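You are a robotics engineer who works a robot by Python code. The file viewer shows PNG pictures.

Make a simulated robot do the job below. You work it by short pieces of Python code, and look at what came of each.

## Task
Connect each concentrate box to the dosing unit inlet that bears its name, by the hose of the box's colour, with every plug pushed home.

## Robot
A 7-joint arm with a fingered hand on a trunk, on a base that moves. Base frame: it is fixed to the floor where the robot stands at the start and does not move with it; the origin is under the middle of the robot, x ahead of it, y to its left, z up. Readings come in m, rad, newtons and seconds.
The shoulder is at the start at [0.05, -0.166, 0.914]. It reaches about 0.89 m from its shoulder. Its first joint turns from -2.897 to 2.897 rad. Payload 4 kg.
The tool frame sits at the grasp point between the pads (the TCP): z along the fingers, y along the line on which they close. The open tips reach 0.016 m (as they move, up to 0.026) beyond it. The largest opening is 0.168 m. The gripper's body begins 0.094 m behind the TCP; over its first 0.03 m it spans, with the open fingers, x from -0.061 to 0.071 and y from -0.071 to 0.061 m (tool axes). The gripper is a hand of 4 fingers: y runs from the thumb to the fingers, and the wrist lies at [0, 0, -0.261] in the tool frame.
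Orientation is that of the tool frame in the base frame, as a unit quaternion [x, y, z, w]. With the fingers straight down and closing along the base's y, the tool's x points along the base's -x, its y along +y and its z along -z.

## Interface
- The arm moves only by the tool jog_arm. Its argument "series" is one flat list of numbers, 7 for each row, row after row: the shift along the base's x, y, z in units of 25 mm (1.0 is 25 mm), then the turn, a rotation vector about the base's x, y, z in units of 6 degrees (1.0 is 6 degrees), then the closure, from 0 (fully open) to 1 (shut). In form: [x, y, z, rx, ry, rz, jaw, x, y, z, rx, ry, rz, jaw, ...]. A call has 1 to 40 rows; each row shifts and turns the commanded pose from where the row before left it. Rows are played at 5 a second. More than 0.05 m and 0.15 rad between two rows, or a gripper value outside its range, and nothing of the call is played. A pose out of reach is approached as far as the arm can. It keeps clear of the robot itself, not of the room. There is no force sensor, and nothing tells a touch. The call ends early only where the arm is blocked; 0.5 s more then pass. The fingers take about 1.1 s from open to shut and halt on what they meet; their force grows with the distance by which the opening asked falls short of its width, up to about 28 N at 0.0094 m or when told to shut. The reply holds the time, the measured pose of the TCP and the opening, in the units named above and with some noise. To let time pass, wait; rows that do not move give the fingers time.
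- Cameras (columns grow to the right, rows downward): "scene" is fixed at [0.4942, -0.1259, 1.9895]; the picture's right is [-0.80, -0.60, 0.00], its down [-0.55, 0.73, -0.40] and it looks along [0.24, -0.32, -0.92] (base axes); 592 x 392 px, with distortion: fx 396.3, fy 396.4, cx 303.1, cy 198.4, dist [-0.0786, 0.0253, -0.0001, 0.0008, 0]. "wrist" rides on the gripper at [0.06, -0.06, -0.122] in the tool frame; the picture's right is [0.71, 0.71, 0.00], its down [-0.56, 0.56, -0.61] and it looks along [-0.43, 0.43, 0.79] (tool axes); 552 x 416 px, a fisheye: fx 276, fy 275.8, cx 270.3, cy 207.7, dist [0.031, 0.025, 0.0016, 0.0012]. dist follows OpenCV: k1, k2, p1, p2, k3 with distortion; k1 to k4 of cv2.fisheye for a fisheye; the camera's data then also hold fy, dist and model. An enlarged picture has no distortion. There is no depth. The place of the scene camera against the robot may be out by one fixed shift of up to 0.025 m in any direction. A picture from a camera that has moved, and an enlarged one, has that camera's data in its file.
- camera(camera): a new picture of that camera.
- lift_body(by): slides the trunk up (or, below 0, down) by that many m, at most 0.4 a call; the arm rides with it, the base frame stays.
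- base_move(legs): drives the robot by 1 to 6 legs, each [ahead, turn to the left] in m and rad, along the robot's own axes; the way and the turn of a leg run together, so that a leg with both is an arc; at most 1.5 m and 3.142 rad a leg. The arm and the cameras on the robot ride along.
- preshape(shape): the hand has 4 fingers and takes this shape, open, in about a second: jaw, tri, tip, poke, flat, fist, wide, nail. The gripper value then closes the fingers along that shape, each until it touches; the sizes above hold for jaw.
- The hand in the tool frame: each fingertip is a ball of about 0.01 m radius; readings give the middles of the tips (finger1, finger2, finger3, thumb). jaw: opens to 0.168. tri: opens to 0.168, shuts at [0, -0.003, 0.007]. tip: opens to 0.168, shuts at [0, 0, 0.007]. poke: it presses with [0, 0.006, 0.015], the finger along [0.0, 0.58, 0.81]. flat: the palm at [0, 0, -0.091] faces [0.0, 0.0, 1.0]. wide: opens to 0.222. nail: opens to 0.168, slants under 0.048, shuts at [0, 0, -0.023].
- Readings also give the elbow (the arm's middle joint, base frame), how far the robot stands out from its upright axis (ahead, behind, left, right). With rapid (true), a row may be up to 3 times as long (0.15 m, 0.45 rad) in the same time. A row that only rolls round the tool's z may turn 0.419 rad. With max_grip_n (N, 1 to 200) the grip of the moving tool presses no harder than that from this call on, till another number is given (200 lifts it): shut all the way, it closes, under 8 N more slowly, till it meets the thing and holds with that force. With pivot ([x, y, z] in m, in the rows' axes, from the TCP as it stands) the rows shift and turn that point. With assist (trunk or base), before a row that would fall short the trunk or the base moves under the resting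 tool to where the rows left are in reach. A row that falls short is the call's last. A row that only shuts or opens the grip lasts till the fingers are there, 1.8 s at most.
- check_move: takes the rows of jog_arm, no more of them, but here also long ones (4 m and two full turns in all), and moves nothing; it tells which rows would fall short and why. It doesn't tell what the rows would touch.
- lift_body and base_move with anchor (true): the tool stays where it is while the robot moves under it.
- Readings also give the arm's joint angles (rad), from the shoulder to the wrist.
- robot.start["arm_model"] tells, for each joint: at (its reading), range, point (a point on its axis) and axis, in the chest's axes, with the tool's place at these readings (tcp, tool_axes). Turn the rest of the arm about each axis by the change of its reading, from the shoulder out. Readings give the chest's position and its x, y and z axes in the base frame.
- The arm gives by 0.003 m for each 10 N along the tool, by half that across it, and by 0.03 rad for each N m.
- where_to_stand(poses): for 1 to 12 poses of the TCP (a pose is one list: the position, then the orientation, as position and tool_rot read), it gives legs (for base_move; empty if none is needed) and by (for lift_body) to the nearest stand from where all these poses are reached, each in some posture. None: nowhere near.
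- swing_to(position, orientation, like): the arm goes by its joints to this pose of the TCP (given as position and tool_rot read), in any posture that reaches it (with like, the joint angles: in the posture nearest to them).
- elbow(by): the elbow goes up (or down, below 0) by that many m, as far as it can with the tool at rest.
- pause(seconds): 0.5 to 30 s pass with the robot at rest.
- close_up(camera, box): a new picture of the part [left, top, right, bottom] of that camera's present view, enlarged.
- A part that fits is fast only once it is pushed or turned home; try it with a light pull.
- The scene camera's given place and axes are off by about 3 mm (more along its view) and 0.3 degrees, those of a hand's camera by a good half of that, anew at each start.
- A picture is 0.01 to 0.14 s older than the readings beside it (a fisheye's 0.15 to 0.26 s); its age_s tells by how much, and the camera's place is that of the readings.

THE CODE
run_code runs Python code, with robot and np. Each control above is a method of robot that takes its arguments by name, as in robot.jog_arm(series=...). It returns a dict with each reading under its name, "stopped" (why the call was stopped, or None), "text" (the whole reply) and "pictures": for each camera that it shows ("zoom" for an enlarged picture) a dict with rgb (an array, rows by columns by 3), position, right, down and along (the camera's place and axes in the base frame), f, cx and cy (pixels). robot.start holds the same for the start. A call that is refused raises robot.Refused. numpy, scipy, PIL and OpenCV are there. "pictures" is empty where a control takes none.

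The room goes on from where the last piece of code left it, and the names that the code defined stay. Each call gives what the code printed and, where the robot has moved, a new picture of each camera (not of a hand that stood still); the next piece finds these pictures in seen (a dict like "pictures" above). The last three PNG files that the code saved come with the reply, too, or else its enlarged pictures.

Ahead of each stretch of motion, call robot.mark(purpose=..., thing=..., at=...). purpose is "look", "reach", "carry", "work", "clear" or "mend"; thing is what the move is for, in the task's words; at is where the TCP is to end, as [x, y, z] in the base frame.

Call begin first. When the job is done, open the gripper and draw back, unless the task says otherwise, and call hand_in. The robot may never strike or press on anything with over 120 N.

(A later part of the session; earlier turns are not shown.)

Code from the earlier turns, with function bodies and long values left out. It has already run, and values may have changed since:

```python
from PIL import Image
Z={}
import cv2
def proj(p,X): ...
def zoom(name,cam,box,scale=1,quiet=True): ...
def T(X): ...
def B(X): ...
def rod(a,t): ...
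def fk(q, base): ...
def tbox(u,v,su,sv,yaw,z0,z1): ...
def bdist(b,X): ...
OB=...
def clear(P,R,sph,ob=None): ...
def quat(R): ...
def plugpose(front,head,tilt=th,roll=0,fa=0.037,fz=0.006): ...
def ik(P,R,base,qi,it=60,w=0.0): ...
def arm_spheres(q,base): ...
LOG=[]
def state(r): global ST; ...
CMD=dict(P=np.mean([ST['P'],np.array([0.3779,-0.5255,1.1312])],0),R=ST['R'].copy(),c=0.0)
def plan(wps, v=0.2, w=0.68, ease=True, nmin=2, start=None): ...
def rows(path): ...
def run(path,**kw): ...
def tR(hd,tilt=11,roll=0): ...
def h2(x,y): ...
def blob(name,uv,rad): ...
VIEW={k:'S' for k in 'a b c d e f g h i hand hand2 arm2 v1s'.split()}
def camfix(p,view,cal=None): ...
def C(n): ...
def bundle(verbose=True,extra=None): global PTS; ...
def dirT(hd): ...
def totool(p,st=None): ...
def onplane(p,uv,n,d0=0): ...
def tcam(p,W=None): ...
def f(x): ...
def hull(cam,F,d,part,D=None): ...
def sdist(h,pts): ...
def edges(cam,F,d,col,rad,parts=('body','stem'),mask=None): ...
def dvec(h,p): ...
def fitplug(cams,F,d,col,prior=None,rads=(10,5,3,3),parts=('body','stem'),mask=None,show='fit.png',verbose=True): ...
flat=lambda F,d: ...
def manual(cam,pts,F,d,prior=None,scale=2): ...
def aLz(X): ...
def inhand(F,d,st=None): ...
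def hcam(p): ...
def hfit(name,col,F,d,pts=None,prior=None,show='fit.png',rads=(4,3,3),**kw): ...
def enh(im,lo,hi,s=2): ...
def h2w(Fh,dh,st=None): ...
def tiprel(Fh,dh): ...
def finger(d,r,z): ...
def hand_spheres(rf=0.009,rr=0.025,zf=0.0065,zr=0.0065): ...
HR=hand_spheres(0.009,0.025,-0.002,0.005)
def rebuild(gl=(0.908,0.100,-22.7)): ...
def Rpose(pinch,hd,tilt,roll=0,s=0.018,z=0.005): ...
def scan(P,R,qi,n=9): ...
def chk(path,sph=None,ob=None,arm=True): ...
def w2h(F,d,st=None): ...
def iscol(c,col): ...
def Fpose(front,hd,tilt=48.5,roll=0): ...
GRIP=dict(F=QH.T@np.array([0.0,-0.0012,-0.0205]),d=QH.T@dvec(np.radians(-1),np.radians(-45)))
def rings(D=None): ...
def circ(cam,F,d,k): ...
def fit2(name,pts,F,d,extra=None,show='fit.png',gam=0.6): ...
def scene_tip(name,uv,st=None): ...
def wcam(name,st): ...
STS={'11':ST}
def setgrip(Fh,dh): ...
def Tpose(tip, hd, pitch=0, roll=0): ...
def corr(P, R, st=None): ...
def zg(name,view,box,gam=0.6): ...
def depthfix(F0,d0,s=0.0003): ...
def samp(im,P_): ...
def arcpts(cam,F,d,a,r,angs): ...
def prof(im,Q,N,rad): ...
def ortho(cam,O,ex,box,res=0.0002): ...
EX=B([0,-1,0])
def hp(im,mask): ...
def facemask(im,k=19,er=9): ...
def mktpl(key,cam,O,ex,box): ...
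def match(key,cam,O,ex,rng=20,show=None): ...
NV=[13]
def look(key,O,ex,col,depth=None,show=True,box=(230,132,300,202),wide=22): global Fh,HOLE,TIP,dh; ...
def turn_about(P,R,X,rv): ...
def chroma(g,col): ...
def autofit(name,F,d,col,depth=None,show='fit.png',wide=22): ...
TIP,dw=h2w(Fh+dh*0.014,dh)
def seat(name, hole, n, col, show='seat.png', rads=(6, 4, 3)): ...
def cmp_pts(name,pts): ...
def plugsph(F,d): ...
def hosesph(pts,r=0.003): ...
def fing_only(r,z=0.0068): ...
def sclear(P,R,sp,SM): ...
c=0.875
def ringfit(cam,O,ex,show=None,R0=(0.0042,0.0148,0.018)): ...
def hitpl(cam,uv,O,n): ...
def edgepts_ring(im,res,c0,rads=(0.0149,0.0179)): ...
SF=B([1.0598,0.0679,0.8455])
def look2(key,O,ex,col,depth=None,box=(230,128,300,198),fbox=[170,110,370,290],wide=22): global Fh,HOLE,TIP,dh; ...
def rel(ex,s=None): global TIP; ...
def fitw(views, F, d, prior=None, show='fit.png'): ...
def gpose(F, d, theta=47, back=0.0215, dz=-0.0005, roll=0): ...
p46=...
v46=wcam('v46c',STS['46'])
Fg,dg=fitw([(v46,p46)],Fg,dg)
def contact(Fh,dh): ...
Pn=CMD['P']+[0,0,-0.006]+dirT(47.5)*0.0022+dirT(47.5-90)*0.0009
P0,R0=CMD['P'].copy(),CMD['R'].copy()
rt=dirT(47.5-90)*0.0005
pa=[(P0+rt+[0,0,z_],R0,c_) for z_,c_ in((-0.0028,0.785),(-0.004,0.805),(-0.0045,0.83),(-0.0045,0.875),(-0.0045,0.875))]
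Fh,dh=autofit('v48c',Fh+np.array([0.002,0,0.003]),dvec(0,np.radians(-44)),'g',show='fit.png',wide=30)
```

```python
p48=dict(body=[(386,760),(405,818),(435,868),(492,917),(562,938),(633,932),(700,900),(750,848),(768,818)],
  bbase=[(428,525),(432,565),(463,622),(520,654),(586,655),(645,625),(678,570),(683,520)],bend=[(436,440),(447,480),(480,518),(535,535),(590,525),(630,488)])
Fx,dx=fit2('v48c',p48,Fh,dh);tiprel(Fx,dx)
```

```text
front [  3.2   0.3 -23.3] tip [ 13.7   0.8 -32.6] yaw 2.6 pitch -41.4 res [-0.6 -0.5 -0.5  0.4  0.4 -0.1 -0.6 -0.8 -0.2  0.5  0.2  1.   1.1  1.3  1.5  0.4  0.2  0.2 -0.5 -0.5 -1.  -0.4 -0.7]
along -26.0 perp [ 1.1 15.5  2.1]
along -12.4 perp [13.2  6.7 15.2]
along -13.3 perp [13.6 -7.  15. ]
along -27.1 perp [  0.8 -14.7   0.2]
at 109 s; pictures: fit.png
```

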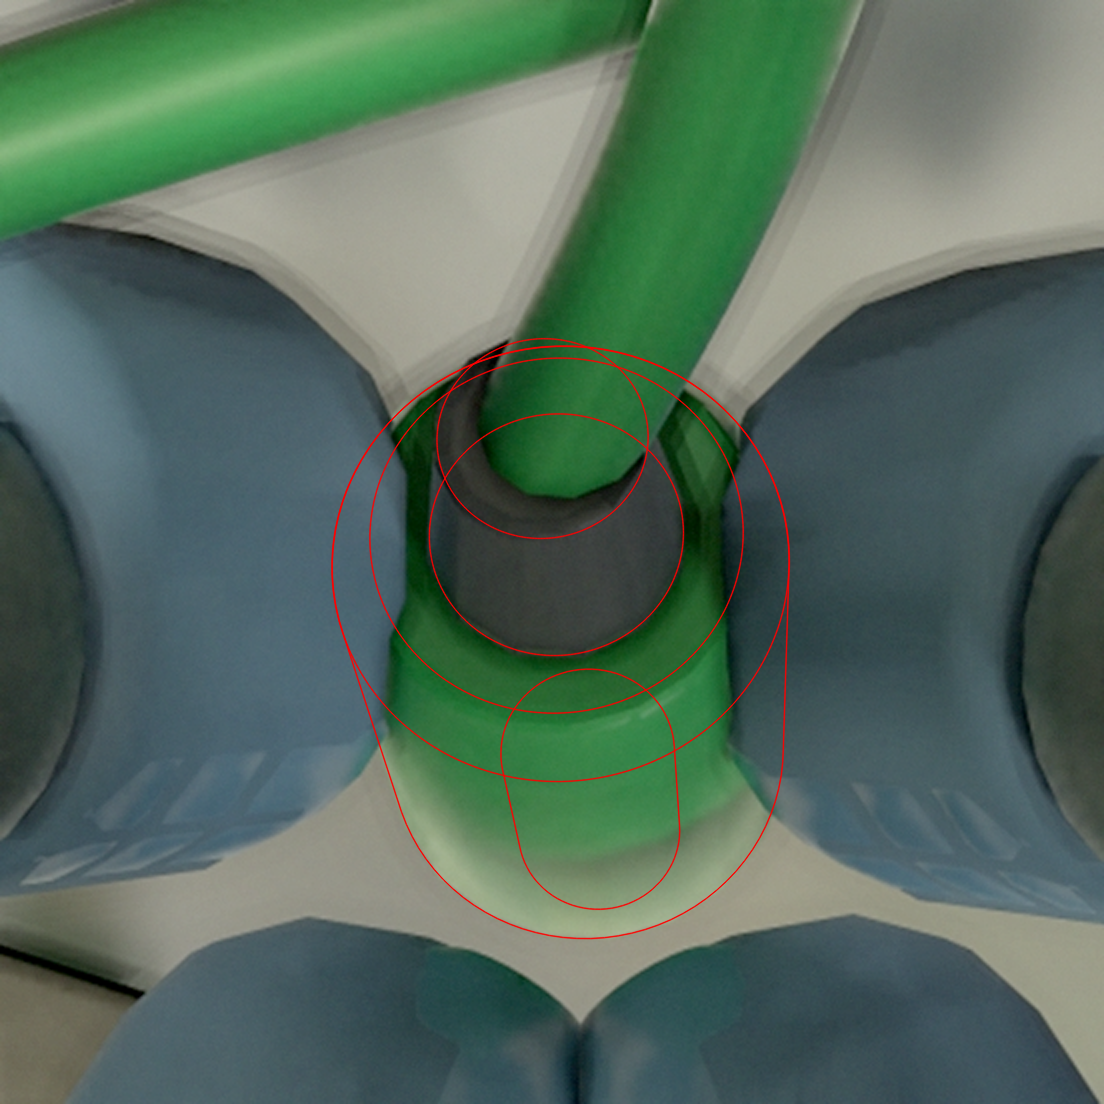

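```python
cam=hcam(Z['v48c']);cp=cam['position']
Fh,dh=autofit('v48c',(Fh+Fx)/2+(Fx-Fh)*0.1,dx,'g',show=None,wide=8);tiprel(Fh,dh);setgrip(Fh,dh)
# template and hole from the empty-hand view
HOLE43,s_=match('sB',wcam('v43f',STS['43']),SF,EX,rng=14);print(T(HOLE43),s_)
im=ortho(wcam('v43e',STS['43']),HOLE43,EX,(-0.022,0.022,-0.022,0.022),0.00005);im=enh(255*(im/255.)**0.6,20,200,1)
for r_ in (0.0044,0.0149,0.0179): cv2.circle(im,(440,440),int(r_/0.00005),(255,0,0),1)
Image.fromarray(im).save('rings.png')
wa=(*Fpose(B([1.003,0.030,0.845]),38,38,6),c)
wb=(*Tpose(SF+B([-0.018,-0.018,0.006]),3,0,48),c)
wc=(*Tpose(SF+B([-0.006,0,0.0006]),0,0,55),c)
pa=plan([wa,wb,wc],v=0.12,w=0.65)
print(len(pa),[{k:round(v*1e3) for k,v in clear(p_,r_,HR).items() if v<0.02} for p_,r_,_ in pa])
print([round(T(p_+r_@(GRIP['F']+GRIP['d']*0.014))[0],4) for p_,r_,_ in pa])
zg('v49c','48',[225,122,305,202])
F2,d2=autofit('v49c',Fh,dh,'g',show='fit.png',wide=10)
```

```text
v48c front [  2.    0.4 -21.6] tip [ 12.3   0.9 -31. ] yaw 2.8 pitch -42.1 rms 0.56 [33, 29]
along -23.9 perp [ 0.6 15.4  1.5]
along -10.5 perp [12.9  6.6 14.6]
along -11.5 perp [13.4 -7.1 14.4]
along -25.1 perp [  0.4 -14.8  -0.4]
[1.0598 0.0679 0.8462] 0.99
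13 [{'table': 9}, {}, {}, {}, {}, {'glass': 17}, {'glass': 12}, {'glass': 8}, {'glass': 7}, {'glass': 9}, {'glass': 10}, {'glass': 10, 'table': 17}, {'glass': 9, 'table': 13}]
[np.float64(1.0113), np.float64(1.0124), np.float64(1.0141), np.float64(1.0161), np.float64(1.0184), np.float64(1.0213), np.float64(1.0245), np.float64(1.0282), np.float64(1.0323), np.float64(1.037), np.float64(1.0421), np.float64(1.0498), np.float64(1.0538)]
v49c front [  1.8   0.4 -21.7] tip [ 12.2   0.8 -31.1] yaw 2.5 pitch -42.2 rms 0.54 [33, 29]
at 112 s; pictures: rings.png, v49c.png, fit.png
```

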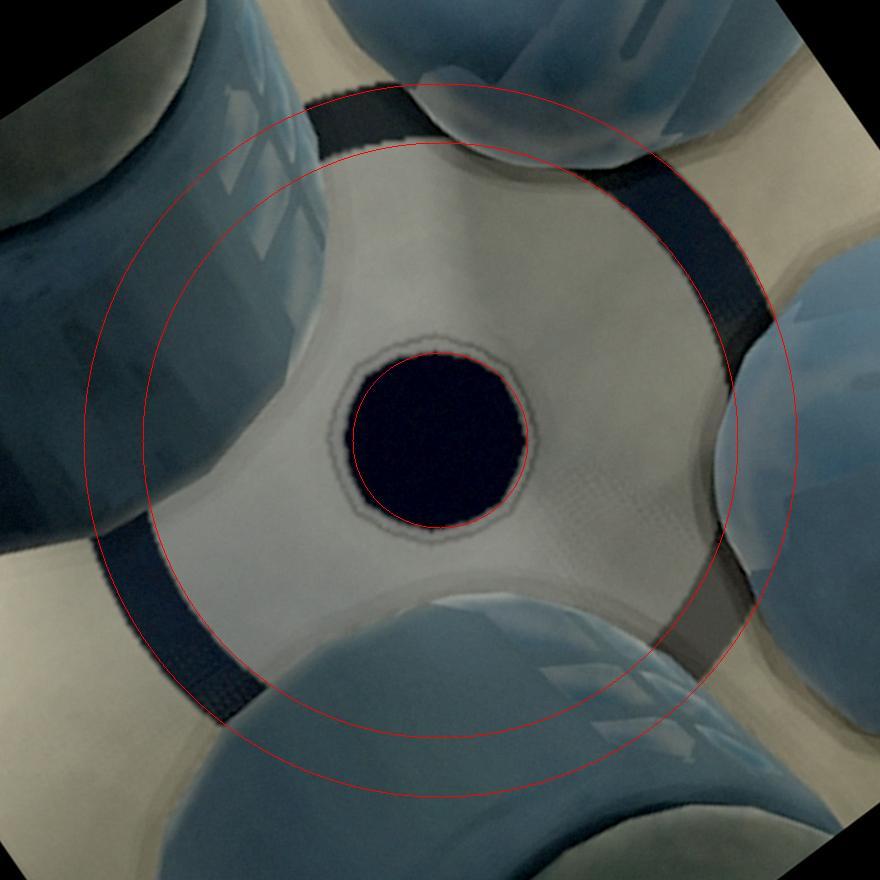

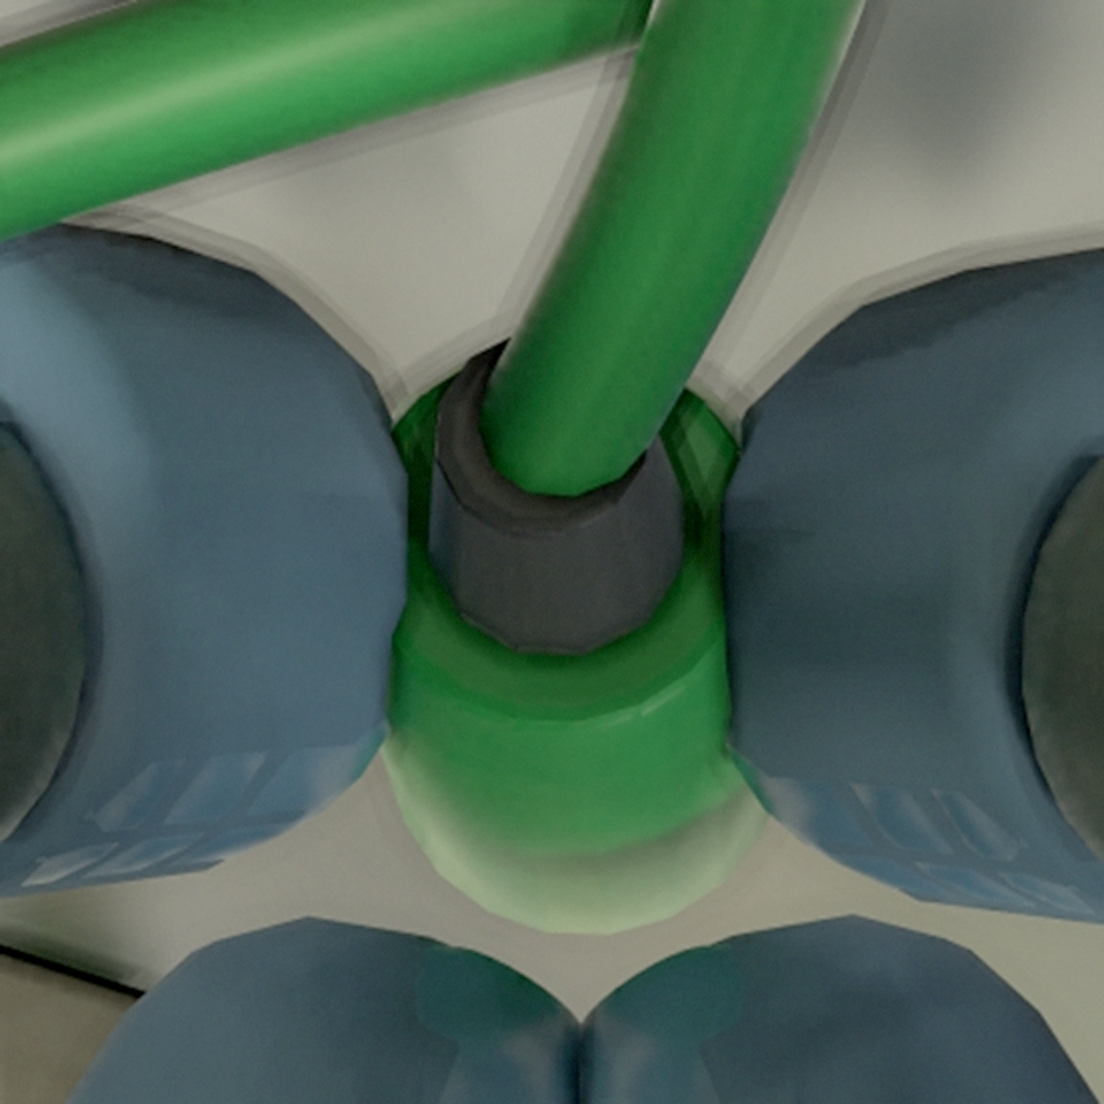

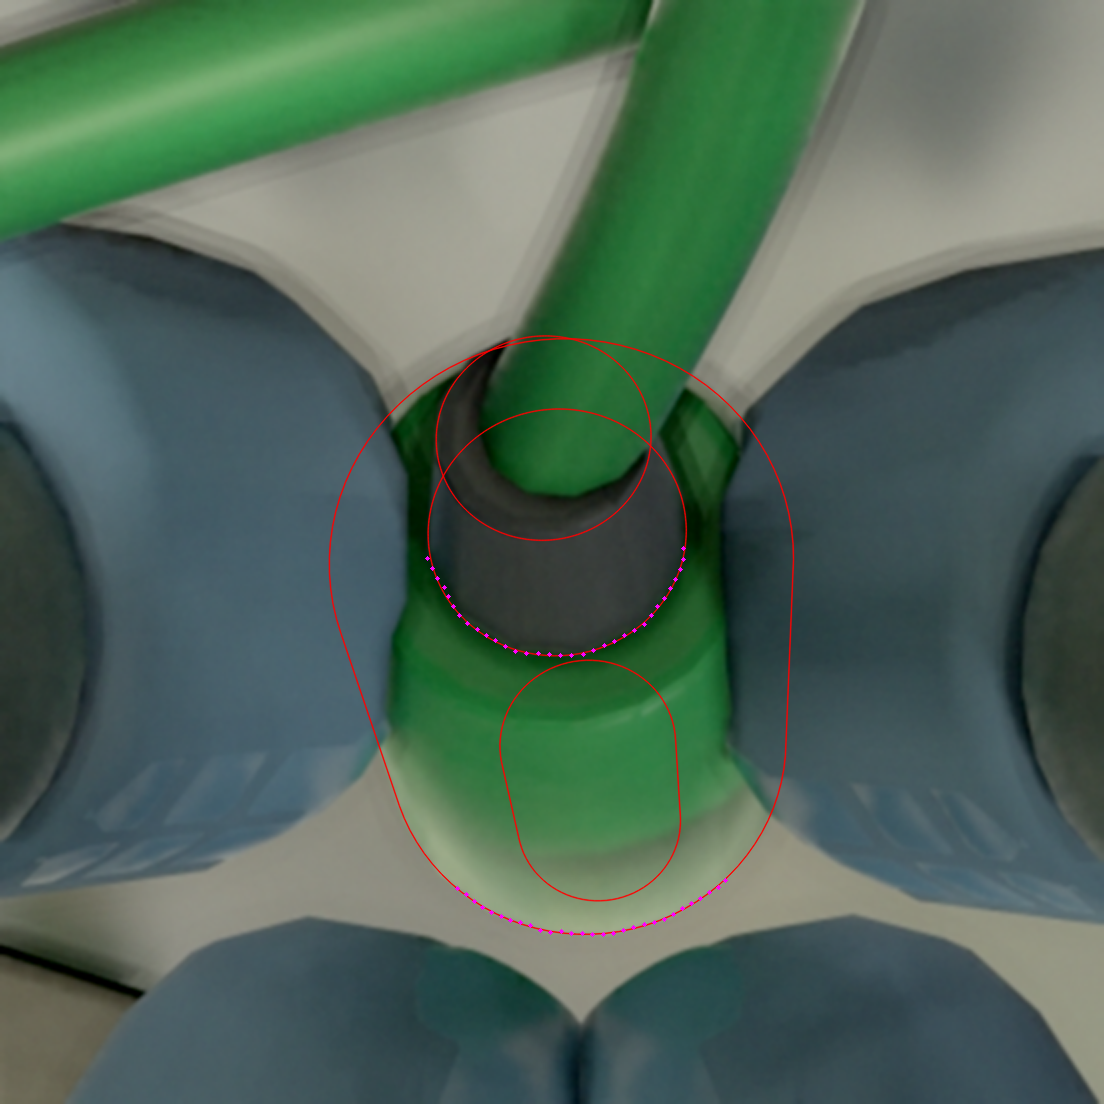

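```python
Fh,dh=F2,d2;setgrip(Fh,dh)
SF=B([1.0598,0.0681,0.8462])
wa=(*Fpose(B([1.005,0.026,0.845]),38,38,10),c)
wb=(*Tpose(SF+B([-0.017,-0.026,0.006]),6,0,47),c)
wc=(*Tpose(SF+B([-0.005,0,0.0006]),0,0,55),c)
pa=plan([wa,wb,wc],v=0.12,w=0.65)
print(len(pa),[{k:round(v*1e3) for k,v in clear(p_,r_,HR).items() if v<0.02} for p_,r_,_ in pa])
robot.mark(purpose='carry',thing='green hose plug to the FLOOR box',at=[float(x) for x in wc[0]])
NV[0]=49
r=run(pa+[pa[-1]])
e=look2('sB',SF,EX,'g',box=(230,132,300,202));tiprel(Fh,dh)
p=zoom('s50','scene',[180,200,220,227],1);VIEW['s50']='S'
cs=C('s50');im=enh(255*(cs['rgb']/255.)**0.6,20,200,2);F_,d_=h2w(Fh,dh)
for k in('body','stem'):
    h_,uv=hull(cs,F_-[0,0,0.0024],d_,k);cv2.polylines(im,[np.round(uv[h_.vertices]*2).astype(np.int32)],True,(255,0,0),1)
Image.fromarray(im).save('s50.png')
```

```text
13 [{'table': 8}, {}, {}, {}, {}, {}, {}, {'glass': 19}, {'glass': 17}, {'glass': 17}, {'glass': 17}, {'glass': 12, 'table': 16}, {'glass': 10, 'table': 14}]
t 114.9 stopped None | TCP(table) [1.0264 0.0514 0.8564] err mm [ 1.5215 -4.6525  0.9706] rot err deg [-0.04  0.17  0.08]
 gap 0.0307 tips [[0.0213, -0.0001, 0.0041], [-0.0003, 0.0097, -0.0001], [-0.0098, -0.0002, -0.0005], [0.0007, -0.0223, 0.0052]] q [ 1.349 -1.246  1.121  1.452 -0.754 -0.276 -0.335] base [0.3278, -0.0514, -0.318, 1.0946]
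v50c front [  1.    1.4 -22.4] tip [ 11.    2.3 -32.2] yaw 5.1 pitch -44.4 rms 0.8 [33, 13]
  hole [1.0598 0.0687 0.8456] 0.97 | hole-tip mm: ahead 3.6 left 3.0 up -2.4 | plug yaw 3.0 pitch 0.0
along -23.4 perp [ 0.5 15.1  1.9]
along -11.1 perp [14.   6.  14.7]
along -12.5 perp [14.6 -7.6 14.2]
along -25.4 perp [  0.8 -15.   -0.6]
at 115 s; pictures: scene, wrist, fit50.png, match.png, s50.png
```

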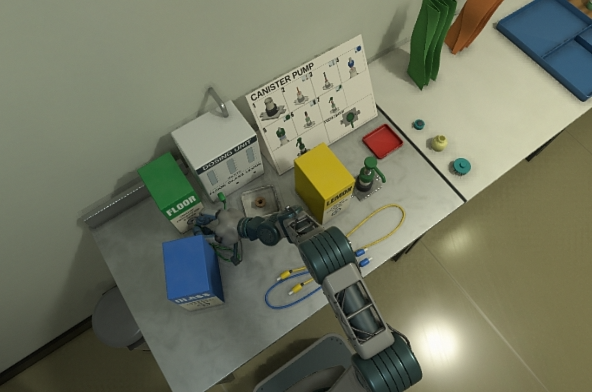

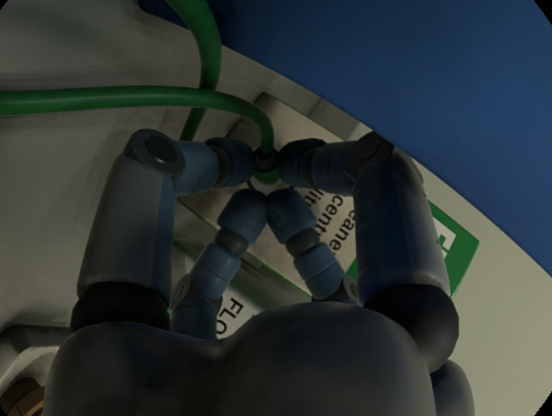

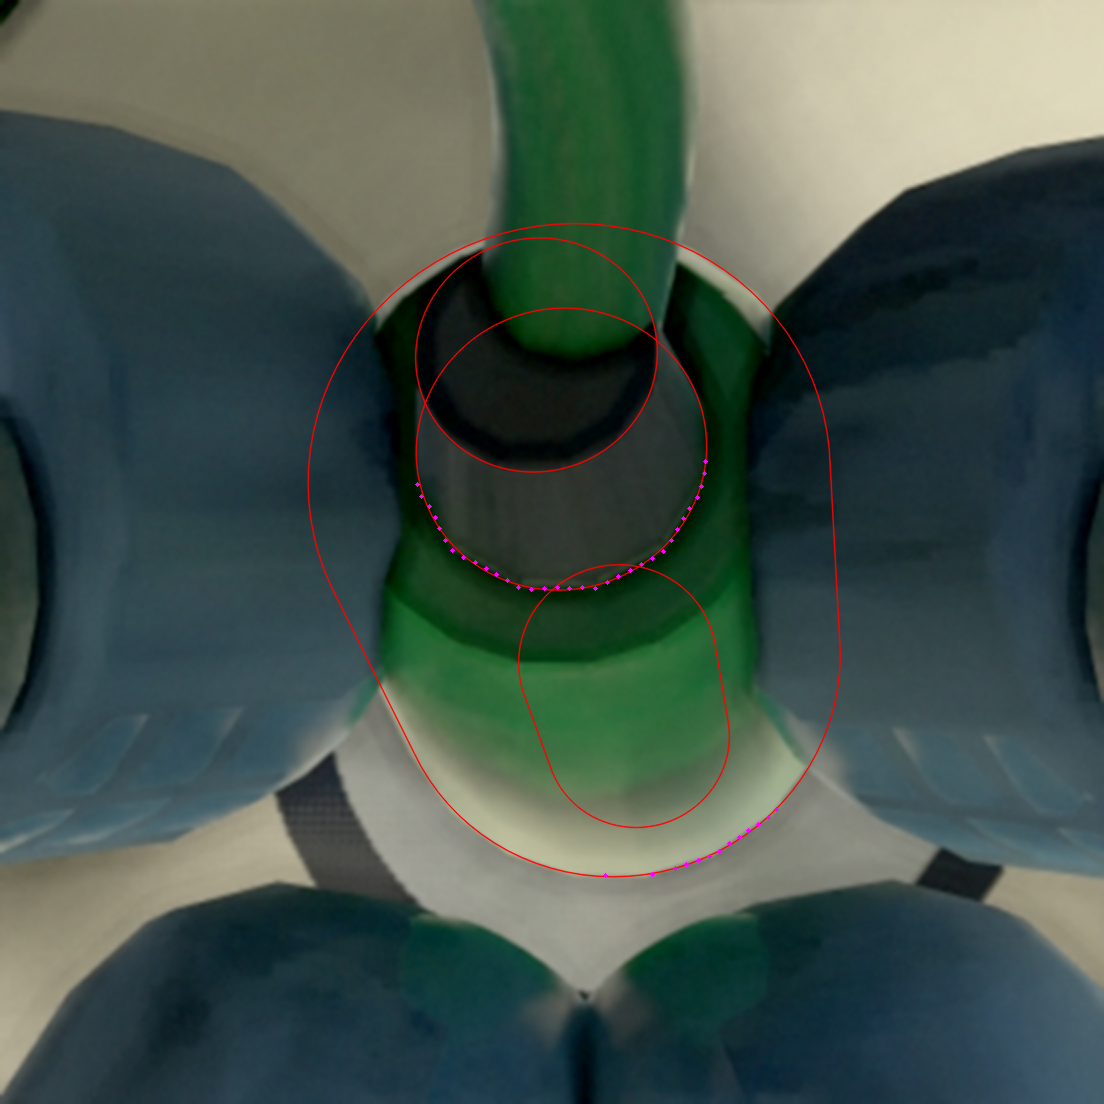

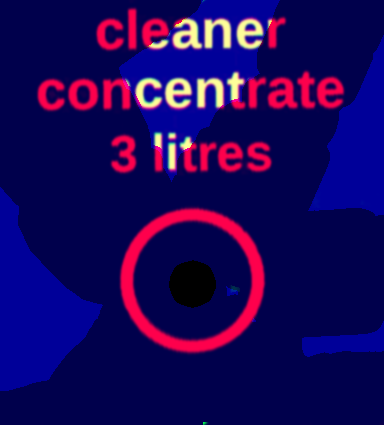

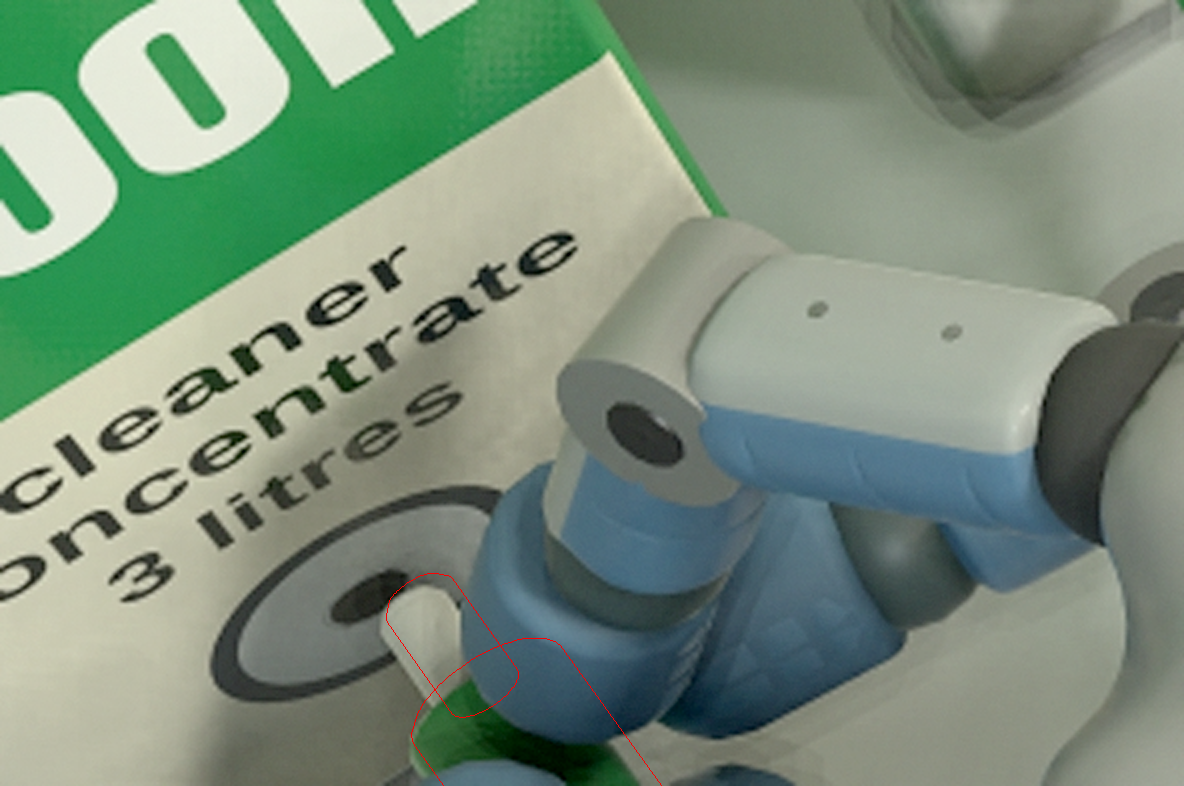

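```python
r=robot.close_up(camera='scene',box=[190,215,262,275]);Z['s51']=r['pictures']['zoom'];VIEW['s51']='S'
Image.fromarray(enh(255*(Z['s51']['rgb']/255.)**0.7,20,200,2)).save('s51.png')
print(r.keys());print(r['text'][:900])
zg('v51a','50',[330,60,500,230])
```

```text
dict_keys(['stopped', 'text', '6.47 times; it has an f, cx and cy of its own', 'pictures'])
6.47 times; it has an f, cx and cy of its own
at 115 s; pictures: s51.png, v51a.png
```

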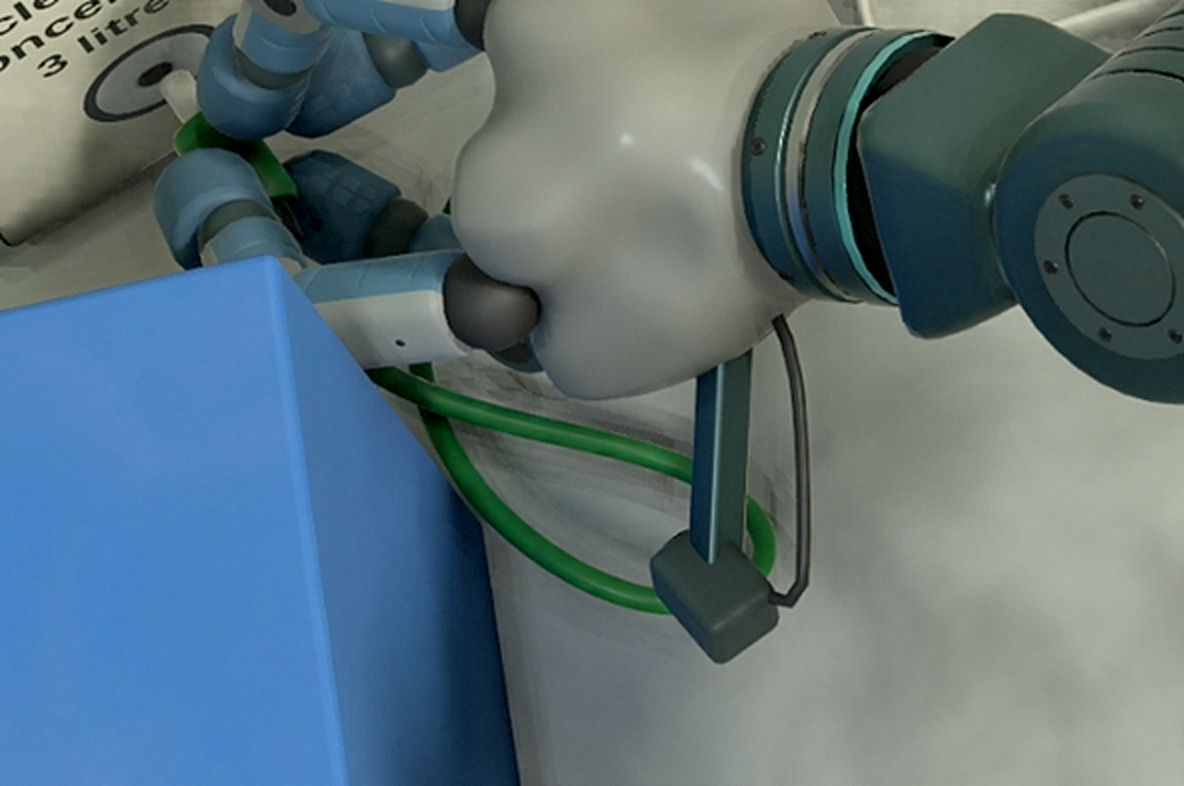

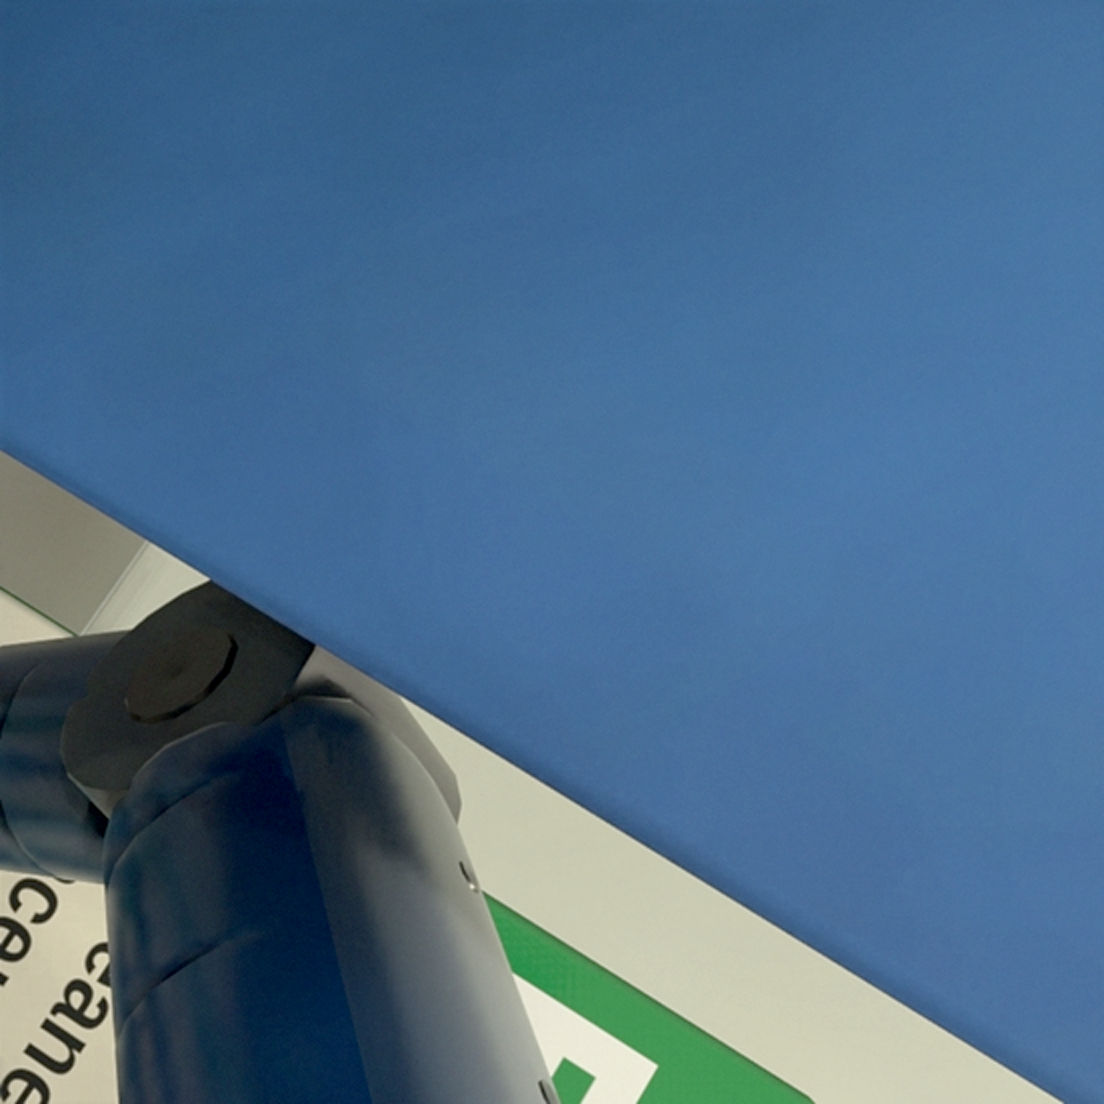

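```python
zoom('s52','scene',[150,150,330,290],1.6);VIEW['s52']='S'
a=Z['s42']['rgb'].astype(np.float32);b=Z['s52']['rgb'].astype(np.float32)
Image.fromarray(cv2.resize(np.stack([a.mean(2),b.mean(2),b.mean(2)],2).clip(0,255).astype(np.uint8),None,fx=2,fy=2)).save('diff.png')
print(clear(ST['P'],ST['R'],HR));print(clear(np.zeros(3),np.eye(3),arm_spheres(ST['q'],ST['base'])))
X=ST['P']+HR[:,:3]@ST['R'].T;dd=bdist(OB['glass'],X)-HR[:,3];i=dd.argmin();print(i,HR[i],T(X[i]))
p_,r_,_,_=fk(ST['q'],ST['base']);print(T(p_-ST['P'])*1e3)
for s in LOG[-8:]: print(s['t'],T(s['P']),s['q'],s['base'])
```

```text
{'floor': 0.0195, 'glass': 0.0136, 'lemon': 0.0962, 'dos': 0.0542, 'tray': 0.0449, 'table': 0.015, 'pump': 0.2334, 'poster': 0.1688, 'wall': 0.19, 'g1': 0.0292}
{'floor': 0.1906, 'glass': 0.1267, 'lemon': 0.0547, 'dos': 0.186, 'tray': 0.1183, 'table': 0.1119, 'pump': 0.1964, 'poster': 0.1669, 'wall': 0.325, 'g1': 0.1831}
2 [ 0.0483  0.     -0.0686  0.012 ] [0.9563 0.0494 0.9024]
[ 1.3103  0.6435 -0.79  ]
94.3 [1.0084 0.0189 0.8679] [ 1.382 -1.215  1.028  1.555 -0.766 -0.232 -0.375] [0.3278, -0.0514, -0.318, 1.0932]
100.8 [1.0317 0.0548 0.8562] [ 1.276 -1.147  1.131  1.428 -0.808 -0.218 -0.368] [0.3278, -0.0514, -0.318, 1.0924]
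104.2 [0.9968 0.0181 0.8624] [ 1.391 -1.23   1.065  1.218 -0.754  0.323 -1.457] [0.3278, -0.0514, -0.318, 1.0942]
105.6 [0.9901 0.0239 0.842 ] [ 1.372 -1.346  0.977  1.316 -0.489  0.367 -1.353] [0.3278, -0.0514, -0.318, 1.0942]
106.8 [0.9898 0.0236 0.8373] [ 1.37  -1.346  0.988  1.316 -0.487  0.358 -1.358] [0.3278, -0.0514, -0.318, 1.0942]
107.7 [0.9932 0.0246 0.8314] [ 1.361 -1.337  1.004  1.309 -0.483  0.351 -1.361] [0.3278, -0.0514, -0.318, 1.0942]
109.1 [0.9933 0.024  0.8264] [ 1.358 -1.333  1.014  1.307 -0.482  0.344 -1.368] [0.3278, -0.0514, -0.318, 1.0942]
114.9 [1.0264 0.0514 0.8564] [ 1.349 -1.246  1.121  1.452 -0.754 -0.276 -0.335] [0.3278, -0.0514, -0.318, 1.0946]
at 115 s; pictures: s52.png, diff.png
```

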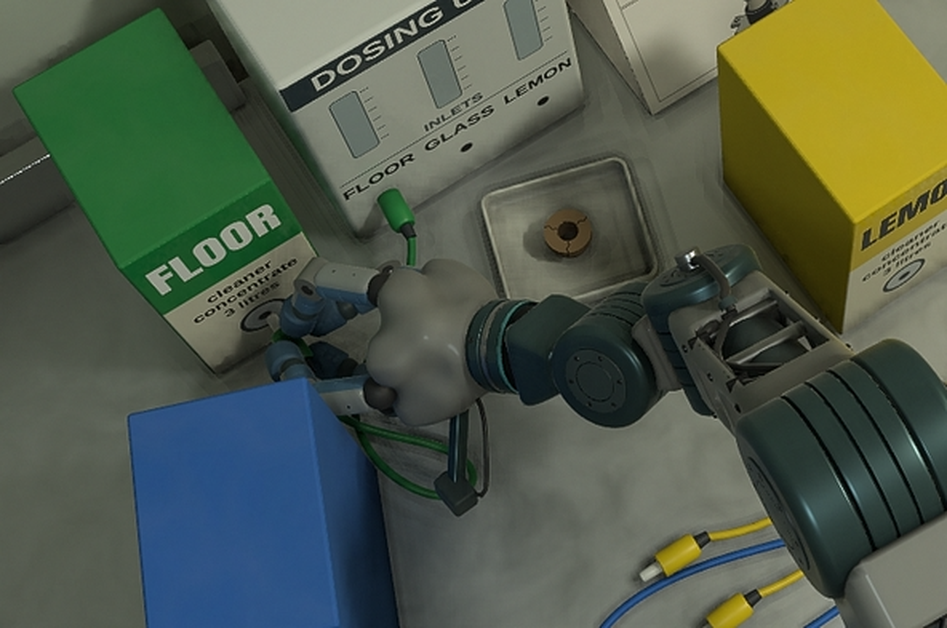

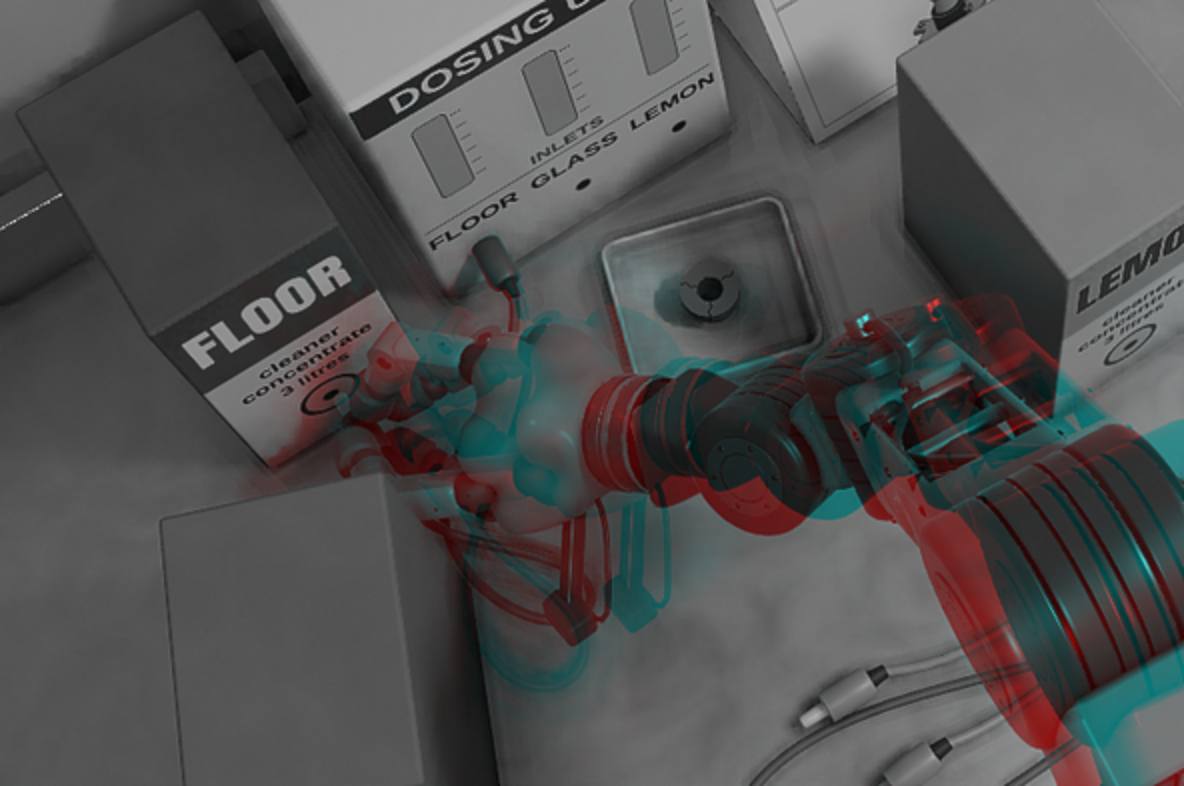

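```python
def overlay_s(name,Fh,dh,HOLE,ex,ringpx=None,out='ov.png',shift=None):
    cs=C(name);F_,d_=h2w(Fh,dh);n=np.cross([0,0,1.],ex)
    im=enh(255*(cs['rgb']/255.)**0.6,20,200,2)
    sh=np.zeros(2)
    if ringpx is not None: sh=np.array(ringpx)-(proj(cs,HOLE)[0]*2+0.5);print('shift px',sh)
    for k in('body','stem'):
        h_,uv=hull(cs,F_,d_,k);cv2.polylines(im,[np.round((uv[h_.vertices]*2+0.5+sh)*16).astype(np.int32)],True,(255,0,0),1,cv2.LINE_AA,4)
    for r_ in(0.0044,0.0149,0.0179):
        uv=proj(cs,np.array([HOLE+r_*(ex*np.cos(a)+np.array([0,0,np.sin(a)])) for a in np.linspace(0,6.283,60)]))
        cv2.polylines(im,[np.round((uv*2+0.5+sh)*16).astype(np.int32)],True,(0,255,255),1,cv2.LINE_AA,4)
    return im
im=overlay_s('s50',Fh,dh,HOLE,EX,ringpx=(372,593))
Image.fromarray(cv2.resize(im[440:786,180:620],None,fx=2.5,fy=2.5,interpolation=cv2.INTER_CUBIC)).save('ov.png')
```

```text
shift px [-1.2731 10.4045]
at 115 s; pictures: ov.png
```

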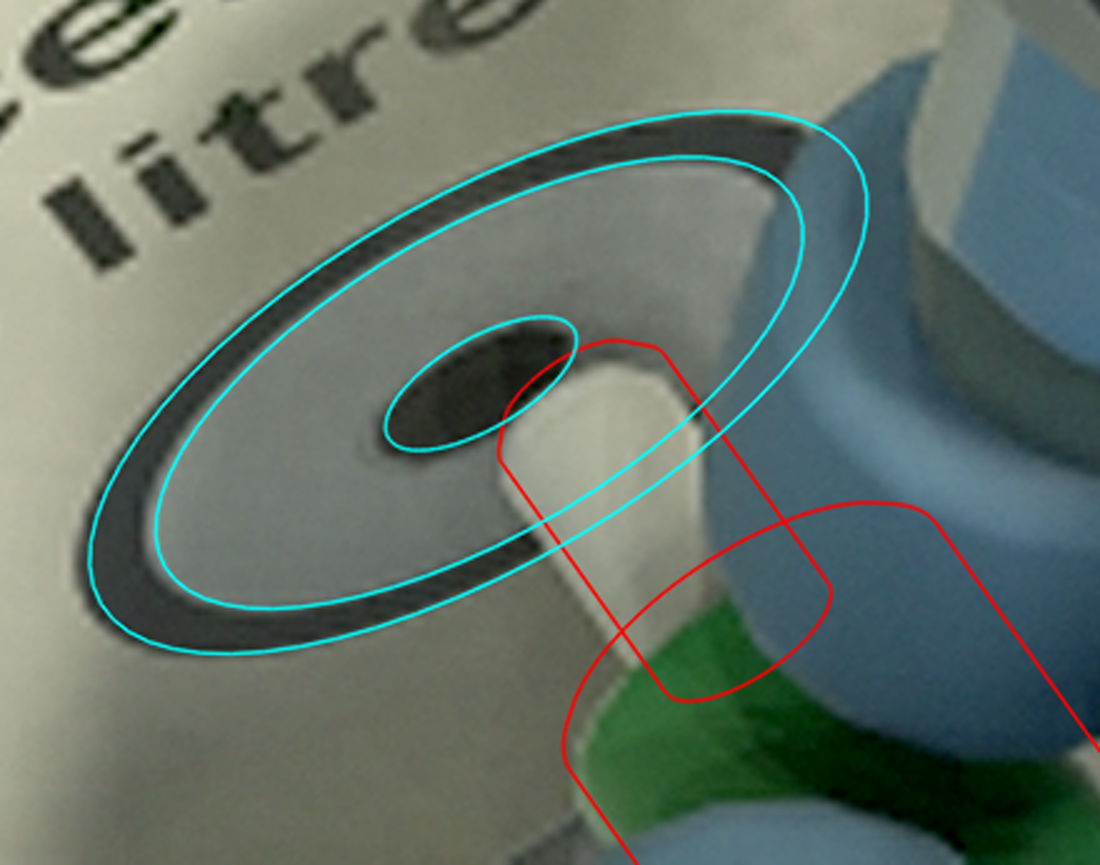

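```python
cp=hcam(Z['v50c'])['position'];Fh=cp+(Fh-cp)*(1-0.0012/0.140);setgrip(Fh,dh);e=rel(EX)
def aim(ahead,dyaw=0,dpitch=0,off=(0,0),ex=None,c_=None):
    # command that sets the tip 'ahead' before the hole (off: left, up), the plug turned by dyaw and dpitch about the tip
    ex=EX if ex is None else ex;n=np.cross([0,0,1.],ex)
    P,R=turn_about(ST['P'],ST['R'],TIP,np.radians(dyaw)*np.array([0,0,1.])+np.radians(dpitch)*ex)
    P=P+(HOLE-n*ahead-ex*off[0]+np.array([0,0,off[1]])-TIP)
    return (*corr(P,R),c if c_ is None else c_)
w=aim(0.003,dyaw=-1.5,off=(-0.0008,0.0005))
print(clear(w[0]+(ST['P']-CMD['P']),w[1],HR))
r=run(plan([w],v=0.02,w=0.2)+[w])
e=look2('sB',SF,EX,'g',box=(230,132,300,202),wide=10)
```

```text
hole [1.0598 0.0687 0.8456] None | hole-tip mm: ahead 5.0 left 3.3 up -2.7 | plug yaw 3.0 pitch 0.0
{'floor': 0.0178, 'glass': 0.0113, 'lemon': 0.1042, 'dos': 0.0546, 'tray': 0.0465, 'table': 0.0127, 'pump': 0.2414, 'poster': 0.1757, 'wall': 0.1884, 'g1': 0.0316}
t 115.9 stopped None | TCP(table) [1.0275 0.0551 0.8544] err mm [ 0.9801 -4.2     1.1301] rot err deg [-0.33 -0.4   0.08]
 gap 0.0307 tips [[0.0213, -0.0001, 0.0041], [-0.0003, 0.0097, -0.0001], [-0.0098, -0.0002, -0.0005], [0.0007, -0.0223, 0.0052]] q [ 1.346 -1.267  1.115  1.473 -0.724 -0.319 -0.321] base [0.3278, -0.0514, -0.318, 1.0945]
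v51c front [  0.1   1.4 -21.4] tip [ 10.    2.3 -31.3] yaw 5.2 pitch -45.0 rms 0.76 [33, 25]
  hole [1.0598 0.068  0.8471] 0.98 | hole-tip mm: ahead 3.5 left -0.6 up 0.9 | plug yaw 2.0 pitch 0.2
at 116 s; pictures: scene, wrist, face.png, fit51.png, match.png
```

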